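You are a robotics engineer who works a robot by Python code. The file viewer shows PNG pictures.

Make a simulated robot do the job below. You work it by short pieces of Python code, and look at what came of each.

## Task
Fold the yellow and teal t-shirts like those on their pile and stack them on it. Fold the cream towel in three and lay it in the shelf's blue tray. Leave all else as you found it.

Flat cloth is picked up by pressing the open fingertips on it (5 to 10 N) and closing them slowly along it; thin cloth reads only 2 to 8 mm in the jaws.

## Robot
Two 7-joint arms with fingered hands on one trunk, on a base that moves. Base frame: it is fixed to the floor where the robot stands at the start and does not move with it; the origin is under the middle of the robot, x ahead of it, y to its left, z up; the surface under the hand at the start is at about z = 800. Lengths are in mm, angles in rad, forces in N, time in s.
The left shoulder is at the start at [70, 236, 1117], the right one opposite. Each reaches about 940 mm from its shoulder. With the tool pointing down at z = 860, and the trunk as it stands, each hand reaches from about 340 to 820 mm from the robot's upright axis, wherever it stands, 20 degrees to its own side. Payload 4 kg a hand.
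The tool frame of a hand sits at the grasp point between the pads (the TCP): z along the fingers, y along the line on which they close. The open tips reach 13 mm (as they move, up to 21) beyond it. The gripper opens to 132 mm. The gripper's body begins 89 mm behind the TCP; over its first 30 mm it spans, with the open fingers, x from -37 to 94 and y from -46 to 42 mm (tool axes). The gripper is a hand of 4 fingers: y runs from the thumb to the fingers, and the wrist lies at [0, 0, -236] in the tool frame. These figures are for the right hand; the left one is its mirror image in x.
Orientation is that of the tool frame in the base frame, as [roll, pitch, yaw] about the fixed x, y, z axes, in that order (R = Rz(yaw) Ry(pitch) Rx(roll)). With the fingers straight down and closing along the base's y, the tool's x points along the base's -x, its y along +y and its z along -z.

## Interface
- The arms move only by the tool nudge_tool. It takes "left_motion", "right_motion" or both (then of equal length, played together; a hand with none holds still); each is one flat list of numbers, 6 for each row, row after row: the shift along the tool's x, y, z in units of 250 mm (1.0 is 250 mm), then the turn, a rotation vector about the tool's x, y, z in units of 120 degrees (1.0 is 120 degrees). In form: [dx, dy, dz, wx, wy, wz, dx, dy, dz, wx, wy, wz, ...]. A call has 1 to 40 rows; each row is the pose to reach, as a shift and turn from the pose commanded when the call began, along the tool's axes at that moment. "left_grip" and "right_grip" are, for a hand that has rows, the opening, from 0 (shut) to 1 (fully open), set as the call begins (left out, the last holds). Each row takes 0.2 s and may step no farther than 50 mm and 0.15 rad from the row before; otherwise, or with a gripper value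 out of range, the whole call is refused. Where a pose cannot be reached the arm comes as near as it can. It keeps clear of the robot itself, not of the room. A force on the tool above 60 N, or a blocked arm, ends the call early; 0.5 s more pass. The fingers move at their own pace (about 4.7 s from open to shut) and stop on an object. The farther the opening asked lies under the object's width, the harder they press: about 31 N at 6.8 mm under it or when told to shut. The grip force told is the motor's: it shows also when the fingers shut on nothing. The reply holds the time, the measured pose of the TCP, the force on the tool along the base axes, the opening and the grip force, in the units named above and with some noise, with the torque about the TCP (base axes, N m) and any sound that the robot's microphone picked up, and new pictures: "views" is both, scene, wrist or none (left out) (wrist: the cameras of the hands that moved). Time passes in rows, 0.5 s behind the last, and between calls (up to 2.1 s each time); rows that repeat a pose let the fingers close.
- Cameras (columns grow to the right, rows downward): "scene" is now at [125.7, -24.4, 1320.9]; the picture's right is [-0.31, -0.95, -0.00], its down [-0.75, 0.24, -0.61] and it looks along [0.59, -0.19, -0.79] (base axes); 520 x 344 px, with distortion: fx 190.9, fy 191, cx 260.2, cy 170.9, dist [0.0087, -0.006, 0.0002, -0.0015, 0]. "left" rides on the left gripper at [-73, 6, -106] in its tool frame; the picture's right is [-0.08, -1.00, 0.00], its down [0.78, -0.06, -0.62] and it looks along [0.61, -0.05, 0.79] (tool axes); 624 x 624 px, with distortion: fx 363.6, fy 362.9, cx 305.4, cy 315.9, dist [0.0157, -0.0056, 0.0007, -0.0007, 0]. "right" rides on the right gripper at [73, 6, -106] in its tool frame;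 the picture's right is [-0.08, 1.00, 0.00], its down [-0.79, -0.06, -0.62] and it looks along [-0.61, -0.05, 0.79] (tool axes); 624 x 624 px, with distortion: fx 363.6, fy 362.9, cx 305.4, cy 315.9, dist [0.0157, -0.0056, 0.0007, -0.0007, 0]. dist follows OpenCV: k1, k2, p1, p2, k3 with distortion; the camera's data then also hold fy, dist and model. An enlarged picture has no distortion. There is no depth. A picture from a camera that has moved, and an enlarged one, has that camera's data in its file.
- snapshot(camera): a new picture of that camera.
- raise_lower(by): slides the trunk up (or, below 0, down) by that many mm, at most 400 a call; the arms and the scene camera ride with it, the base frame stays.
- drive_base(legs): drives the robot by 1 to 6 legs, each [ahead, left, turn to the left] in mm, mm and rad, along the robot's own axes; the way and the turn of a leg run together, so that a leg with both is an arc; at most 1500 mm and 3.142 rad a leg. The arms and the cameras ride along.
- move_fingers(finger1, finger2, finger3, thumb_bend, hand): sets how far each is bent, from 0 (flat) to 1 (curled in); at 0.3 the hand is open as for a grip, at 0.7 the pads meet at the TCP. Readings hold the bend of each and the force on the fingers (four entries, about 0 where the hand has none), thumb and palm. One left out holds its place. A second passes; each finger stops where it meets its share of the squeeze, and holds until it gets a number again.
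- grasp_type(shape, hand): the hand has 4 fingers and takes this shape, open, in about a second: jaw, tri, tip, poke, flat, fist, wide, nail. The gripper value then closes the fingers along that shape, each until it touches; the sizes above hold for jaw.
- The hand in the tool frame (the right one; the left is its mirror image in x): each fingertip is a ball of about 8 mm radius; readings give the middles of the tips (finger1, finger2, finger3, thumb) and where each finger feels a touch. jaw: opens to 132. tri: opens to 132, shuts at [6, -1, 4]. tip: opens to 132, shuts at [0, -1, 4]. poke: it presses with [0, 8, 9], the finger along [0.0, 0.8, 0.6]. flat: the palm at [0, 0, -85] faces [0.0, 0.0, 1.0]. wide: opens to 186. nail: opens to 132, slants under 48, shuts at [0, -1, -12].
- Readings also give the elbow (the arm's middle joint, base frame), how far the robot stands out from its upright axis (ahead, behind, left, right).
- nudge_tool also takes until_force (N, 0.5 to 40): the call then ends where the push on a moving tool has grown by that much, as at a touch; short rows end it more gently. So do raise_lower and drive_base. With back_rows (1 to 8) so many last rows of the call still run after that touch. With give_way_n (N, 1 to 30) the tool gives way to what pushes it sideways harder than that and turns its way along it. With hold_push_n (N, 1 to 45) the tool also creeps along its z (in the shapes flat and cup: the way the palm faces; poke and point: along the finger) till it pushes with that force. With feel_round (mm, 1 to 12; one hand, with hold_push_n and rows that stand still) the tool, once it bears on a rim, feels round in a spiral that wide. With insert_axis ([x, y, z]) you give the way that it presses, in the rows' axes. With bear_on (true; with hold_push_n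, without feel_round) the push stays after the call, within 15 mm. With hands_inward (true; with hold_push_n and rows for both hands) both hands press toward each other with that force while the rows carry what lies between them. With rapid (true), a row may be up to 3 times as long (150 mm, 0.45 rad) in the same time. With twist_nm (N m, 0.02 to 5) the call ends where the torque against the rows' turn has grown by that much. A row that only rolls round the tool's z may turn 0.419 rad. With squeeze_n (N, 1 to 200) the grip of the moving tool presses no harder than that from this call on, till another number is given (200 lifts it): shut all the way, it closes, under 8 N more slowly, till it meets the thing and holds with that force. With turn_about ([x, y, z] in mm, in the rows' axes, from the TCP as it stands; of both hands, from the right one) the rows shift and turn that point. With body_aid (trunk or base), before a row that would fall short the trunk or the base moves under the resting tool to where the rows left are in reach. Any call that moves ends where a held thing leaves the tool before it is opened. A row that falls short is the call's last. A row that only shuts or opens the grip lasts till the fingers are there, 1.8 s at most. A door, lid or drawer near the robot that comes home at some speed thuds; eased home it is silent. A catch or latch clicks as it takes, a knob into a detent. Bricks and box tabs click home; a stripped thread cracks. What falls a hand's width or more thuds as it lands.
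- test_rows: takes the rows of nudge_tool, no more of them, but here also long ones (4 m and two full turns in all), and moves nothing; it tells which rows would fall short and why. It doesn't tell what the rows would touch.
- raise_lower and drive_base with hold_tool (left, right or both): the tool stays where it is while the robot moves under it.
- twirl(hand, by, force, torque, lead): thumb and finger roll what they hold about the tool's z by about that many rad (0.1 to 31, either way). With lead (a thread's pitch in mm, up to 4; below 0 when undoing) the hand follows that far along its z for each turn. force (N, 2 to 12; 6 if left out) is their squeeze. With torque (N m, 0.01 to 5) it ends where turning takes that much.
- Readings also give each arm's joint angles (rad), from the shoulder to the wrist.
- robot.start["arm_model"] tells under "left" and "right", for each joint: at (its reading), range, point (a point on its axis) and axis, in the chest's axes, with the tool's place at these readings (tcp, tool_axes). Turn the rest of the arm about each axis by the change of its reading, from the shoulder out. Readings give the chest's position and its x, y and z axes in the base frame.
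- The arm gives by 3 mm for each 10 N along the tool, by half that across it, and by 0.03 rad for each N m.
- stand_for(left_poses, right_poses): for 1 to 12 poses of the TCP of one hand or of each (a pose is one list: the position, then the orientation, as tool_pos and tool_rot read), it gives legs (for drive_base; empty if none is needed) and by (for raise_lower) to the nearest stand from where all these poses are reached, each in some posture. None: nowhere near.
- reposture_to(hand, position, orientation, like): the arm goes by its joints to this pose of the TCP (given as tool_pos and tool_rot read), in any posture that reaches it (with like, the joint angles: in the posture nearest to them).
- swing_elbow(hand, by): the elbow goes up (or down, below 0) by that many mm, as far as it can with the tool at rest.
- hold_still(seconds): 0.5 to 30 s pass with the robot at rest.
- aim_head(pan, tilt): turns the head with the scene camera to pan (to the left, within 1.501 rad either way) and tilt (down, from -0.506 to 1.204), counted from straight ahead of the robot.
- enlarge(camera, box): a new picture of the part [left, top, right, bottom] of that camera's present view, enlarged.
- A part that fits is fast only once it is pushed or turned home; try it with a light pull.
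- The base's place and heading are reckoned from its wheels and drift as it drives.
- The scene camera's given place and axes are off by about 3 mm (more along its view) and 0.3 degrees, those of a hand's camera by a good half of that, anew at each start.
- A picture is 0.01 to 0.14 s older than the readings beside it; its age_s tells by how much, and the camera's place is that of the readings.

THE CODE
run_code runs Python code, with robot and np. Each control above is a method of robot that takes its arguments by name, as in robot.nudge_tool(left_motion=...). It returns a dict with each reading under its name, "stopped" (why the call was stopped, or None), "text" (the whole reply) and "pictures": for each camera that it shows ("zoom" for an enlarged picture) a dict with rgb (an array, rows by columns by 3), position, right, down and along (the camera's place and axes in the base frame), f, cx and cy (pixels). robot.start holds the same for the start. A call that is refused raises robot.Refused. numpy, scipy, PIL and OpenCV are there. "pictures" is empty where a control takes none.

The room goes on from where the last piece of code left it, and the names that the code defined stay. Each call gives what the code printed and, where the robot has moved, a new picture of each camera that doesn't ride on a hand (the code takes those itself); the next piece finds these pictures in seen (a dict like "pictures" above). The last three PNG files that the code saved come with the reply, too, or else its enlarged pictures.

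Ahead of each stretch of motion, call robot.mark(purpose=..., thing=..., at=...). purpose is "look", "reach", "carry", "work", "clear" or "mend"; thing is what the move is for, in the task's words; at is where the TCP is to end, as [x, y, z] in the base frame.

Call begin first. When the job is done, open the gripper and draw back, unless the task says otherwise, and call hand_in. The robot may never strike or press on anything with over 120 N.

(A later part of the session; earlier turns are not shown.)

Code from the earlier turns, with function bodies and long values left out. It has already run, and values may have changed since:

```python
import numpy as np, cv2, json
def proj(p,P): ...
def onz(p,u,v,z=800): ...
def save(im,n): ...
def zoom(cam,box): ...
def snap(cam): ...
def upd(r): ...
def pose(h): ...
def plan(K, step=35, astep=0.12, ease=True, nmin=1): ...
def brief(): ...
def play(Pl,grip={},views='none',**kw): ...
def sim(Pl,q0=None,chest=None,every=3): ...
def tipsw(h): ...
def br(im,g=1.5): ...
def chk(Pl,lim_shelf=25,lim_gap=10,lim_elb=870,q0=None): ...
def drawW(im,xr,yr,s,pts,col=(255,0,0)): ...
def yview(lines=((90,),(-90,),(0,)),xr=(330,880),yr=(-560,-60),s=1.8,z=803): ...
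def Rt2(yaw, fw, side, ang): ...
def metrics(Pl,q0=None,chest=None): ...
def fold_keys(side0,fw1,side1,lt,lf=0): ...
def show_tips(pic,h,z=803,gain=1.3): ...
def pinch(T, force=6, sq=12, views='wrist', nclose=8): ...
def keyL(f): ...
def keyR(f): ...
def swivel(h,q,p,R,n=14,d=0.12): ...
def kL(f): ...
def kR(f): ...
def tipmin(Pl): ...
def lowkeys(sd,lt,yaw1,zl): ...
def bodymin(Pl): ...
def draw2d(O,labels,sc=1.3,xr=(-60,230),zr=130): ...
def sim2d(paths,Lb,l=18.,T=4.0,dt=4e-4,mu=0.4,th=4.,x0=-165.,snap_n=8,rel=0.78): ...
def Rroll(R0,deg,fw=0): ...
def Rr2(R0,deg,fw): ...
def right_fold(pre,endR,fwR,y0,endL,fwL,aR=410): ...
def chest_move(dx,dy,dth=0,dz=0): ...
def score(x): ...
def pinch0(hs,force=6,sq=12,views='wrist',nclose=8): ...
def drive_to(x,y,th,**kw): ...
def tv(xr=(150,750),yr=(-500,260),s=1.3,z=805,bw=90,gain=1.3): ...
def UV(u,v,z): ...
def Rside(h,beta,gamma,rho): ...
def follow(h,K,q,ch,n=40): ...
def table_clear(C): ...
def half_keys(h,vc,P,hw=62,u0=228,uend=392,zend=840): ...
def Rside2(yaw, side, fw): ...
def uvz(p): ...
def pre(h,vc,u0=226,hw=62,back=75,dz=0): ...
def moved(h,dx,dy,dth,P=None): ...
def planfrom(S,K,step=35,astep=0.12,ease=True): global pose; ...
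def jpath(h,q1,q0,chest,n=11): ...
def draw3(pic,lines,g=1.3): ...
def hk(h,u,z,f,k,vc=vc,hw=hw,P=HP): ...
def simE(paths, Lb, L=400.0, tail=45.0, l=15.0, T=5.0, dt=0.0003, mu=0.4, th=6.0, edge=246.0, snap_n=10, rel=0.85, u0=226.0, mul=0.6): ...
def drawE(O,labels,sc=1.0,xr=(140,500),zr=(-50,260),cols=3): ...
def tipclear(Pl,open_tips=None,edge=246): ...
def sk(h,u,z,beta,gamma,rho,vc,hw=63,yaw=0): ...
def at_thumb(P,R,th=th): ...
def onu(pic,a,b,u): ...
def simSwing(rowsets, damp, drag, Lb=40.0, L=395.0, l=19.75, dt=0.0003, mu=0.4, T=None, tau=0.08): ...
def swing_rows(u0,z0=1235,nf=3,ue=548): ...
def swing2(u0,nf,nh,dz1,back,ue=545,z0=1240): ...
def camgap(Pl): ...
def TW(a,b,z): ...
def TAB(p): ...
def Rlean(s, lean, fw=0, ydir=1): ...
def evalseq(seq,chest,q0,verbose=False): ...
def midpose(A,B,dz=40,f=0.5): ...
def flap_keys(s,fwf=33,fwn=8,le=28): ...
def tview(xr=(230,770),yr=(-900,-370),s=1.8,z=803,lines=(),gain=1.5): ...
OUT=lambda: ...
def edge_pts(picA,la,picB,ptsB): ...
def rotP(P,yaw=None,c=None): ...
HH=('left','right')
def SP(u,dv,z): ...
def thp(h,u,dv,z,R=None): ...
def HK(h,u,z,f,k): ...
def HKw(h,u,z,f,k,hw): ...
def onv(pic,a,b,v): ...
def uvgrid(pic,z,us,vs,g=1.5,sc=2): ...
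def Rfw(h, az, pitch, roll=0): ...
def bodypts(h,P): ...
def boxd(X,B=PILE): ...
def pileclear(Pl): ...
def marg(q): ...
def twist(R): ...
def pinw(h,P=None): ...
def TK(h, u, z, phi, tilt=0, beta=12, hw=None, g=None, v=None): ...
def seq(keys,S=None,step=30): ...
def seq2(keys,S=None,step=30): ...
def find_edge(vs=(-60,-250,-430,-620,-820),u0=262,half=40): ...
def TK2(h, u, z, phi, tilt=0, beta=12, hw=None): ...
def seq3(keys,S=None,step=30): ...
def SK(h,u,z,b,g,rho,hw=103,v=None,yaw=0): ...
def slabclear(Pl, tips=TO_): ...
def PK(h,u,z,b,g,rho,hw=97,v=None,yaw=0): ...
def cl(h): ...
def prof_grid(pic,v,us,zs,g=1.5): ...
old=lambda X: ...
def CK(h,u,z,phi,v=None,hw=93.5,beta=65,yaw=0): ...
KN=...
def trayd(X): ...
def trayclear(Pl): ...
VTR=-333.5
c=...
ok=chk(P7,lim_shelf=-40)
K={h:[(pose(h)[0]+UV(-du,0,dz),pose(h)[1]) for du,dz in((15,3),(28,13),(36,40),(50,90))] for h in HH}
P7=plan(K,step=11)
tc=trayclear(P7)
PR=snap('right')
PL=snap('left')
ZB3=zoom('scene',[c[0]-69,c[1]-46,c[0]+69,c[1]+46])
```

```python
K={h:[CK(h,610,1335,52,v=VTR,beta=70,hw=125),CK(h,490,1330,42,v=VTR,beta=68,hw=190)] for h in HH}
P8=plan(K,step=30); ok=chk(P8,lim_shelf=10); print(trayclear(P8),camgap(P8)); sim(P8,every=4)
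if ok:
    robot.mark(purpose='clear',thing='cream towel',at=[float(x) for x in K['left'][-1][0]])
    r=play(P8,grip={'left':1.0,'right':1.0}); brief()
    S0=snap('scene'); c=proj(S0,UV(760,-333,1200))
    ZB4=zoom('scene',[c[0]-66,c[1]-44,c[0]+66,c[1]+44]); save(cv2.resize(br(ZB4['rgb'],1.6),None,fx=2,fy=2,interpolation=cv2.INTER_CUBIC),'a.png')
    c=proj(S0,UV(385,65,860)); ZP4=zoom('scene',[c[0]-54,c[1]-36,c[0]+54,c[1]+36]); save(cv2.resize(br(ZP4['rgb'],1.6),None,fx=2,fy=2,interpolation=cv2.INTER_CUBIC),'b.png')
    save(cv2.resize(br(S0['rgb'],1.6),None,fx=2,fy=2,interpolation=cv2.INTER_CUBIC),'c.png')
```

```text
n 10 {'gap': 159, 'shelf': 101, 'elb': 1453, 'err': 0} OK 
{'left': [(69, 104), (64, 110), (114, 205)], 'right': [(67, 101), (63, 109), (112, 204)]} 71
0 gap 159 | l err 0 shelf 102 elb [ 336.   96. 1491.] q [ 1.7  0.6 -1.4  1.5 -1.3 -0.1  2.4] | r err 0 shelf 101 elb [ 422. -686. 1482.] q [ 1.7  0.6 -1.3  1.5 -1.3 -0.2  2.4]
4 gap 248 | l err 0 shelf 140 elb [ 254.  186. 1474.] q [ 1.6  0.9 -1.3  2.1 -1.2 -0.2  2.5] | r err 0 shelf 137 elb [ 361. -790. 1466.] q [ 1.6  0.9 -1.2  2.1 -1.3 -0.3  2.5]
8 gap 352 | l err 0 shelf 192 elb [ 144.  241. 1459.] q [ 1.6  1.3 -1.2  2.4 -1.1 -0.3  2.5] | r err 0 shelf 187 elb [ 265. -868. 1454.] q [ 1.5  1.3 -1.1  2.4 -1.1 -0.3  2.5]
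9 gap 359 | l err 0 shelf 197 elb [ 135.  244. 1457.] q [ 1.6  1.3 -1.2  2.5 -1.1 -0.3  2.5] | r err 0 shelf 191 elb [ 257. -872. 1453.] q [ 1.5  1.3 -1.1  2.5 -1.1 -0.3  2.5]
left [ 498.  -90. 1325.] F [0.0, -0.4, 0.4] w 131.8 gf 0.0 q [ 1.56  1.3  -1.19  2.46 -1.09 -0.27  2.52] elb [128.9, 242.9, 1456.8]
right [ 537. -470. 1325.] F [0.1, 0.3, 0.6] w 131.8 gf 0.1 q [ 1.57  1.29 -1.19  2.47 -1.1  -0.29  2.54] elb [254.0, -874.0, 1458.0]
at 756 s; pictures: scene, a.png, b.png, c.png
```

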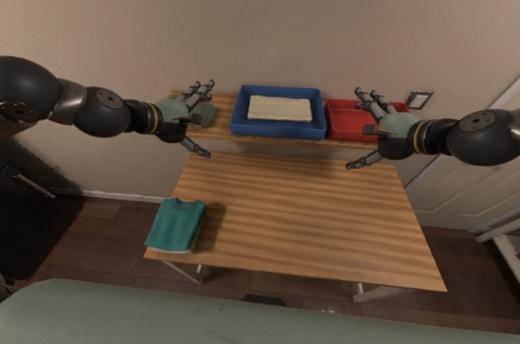

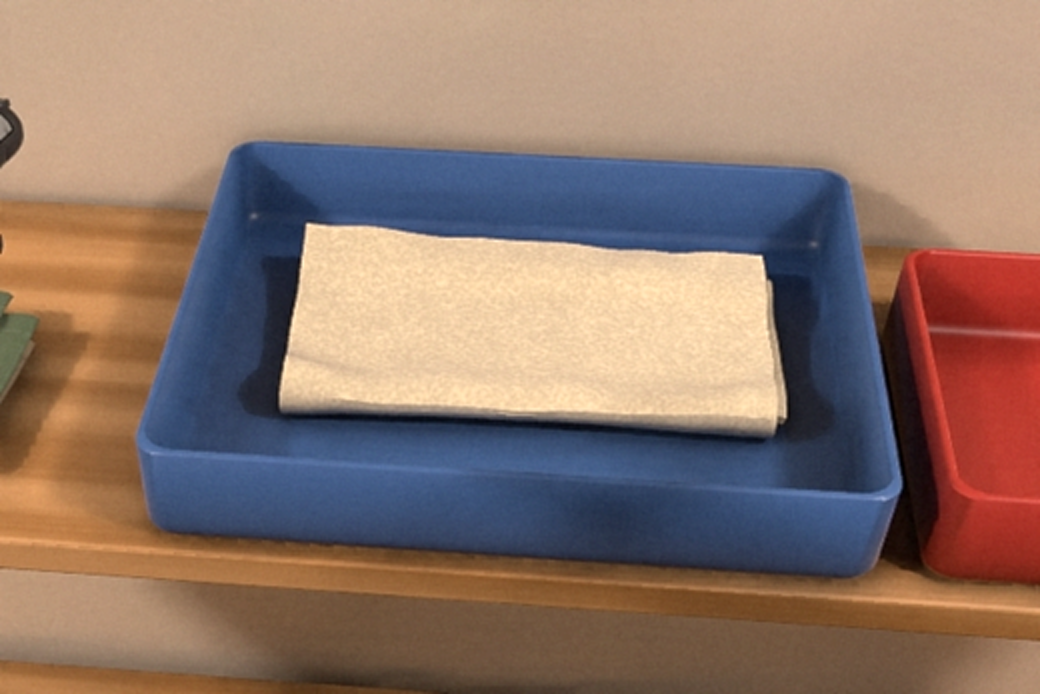

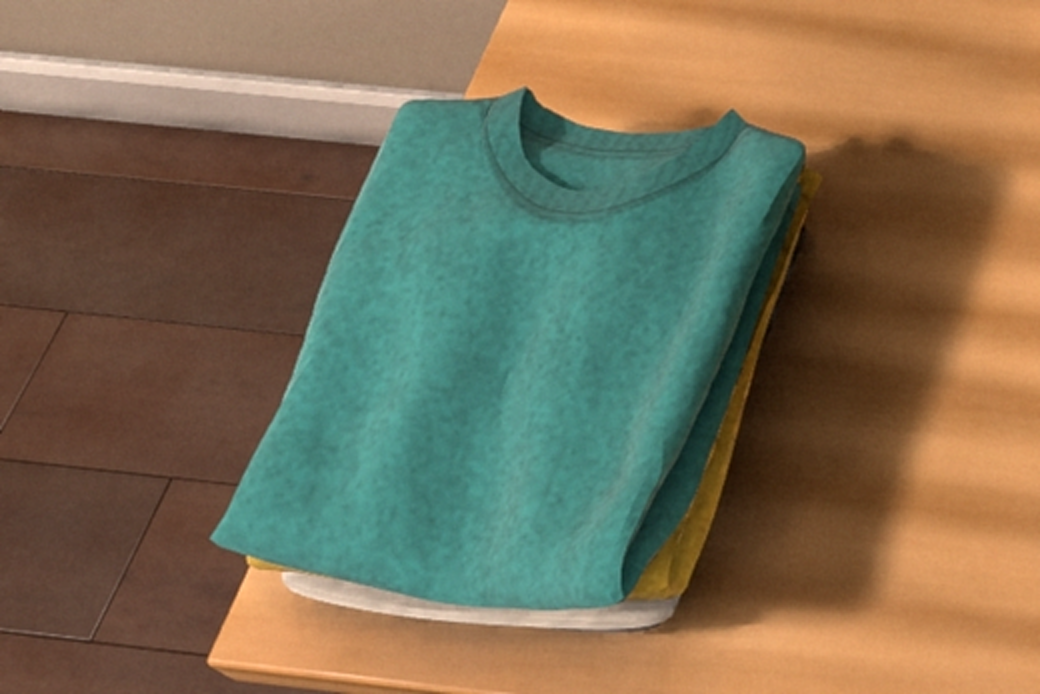

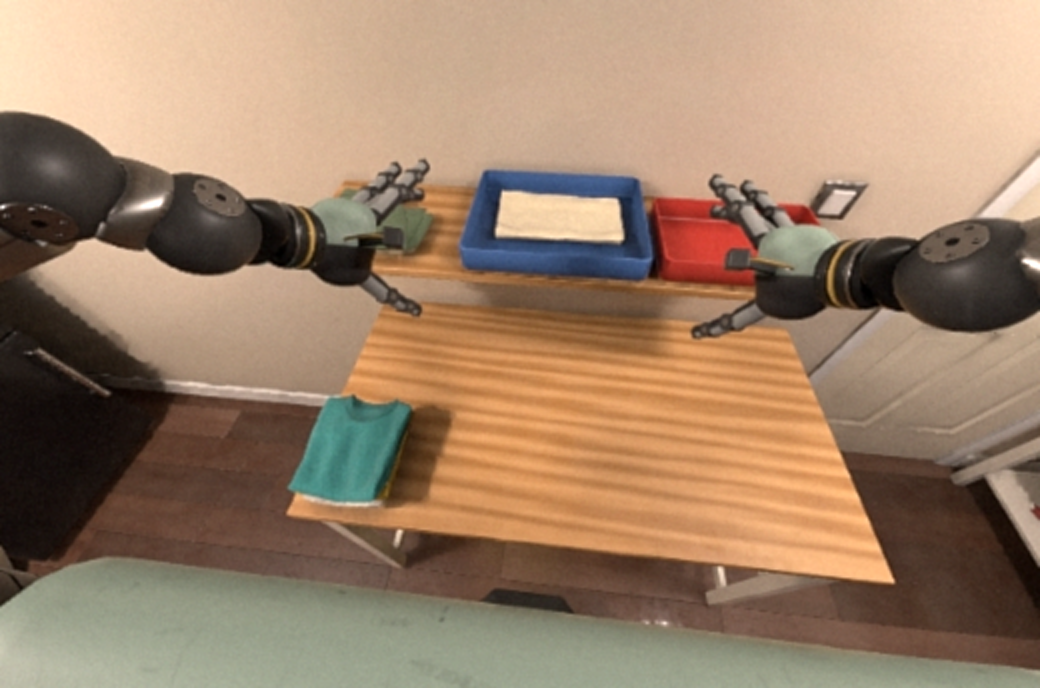

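```python
Cn=[uvz(onz(ZB4,a/2,b/2,z)) for a,b,z in [(280,406,1196),(775,430,1196),(763,255,1203),(306,223,1203)]]; print(Cn)
print('rim',[uvz(onz(ZB4,a/2,b/2,1230)) for a,b in [(138,440),(900,487),(848,172),(232,143)]])
print([uvz(t) for t in tipsw('left')],[uvz(t) for t in tipsw('right')])
```

```text
[array([ 704.2, -215.5, 1196. ]), array([ 709.9, -456.9, 1196. ]), array([ 852.5, -457.6, 1203. ]), array([ 859.2, -208.1, 1203. ])]
rim [array([ 627.8, -164.4, 1230. ]), array([ 629.5, -498.6, 1230. ]), array([ 893.6, -500. , 1230. ]), array([ 890.3, -163.7, 1230. ])]
[array([ 540.5, -158.2, 1413.8]), array([ 538.9, -144.4, 1376.1]), array([ 551.4, -116.4, 1402. ]), array([ 437.7, -143.4, 1266.4])] [array([ 538.6, -506.7, 1415. ]), array([ 537.6, -522.9, 1377. ]), array([ 550.9, -549.5, 1403.7]), array([ 436.2, -524. , 1265.5])]
at 756 s; pictures: none, as the robot has not moved
```

Request:
hand_in()

```text
Handed in.
```

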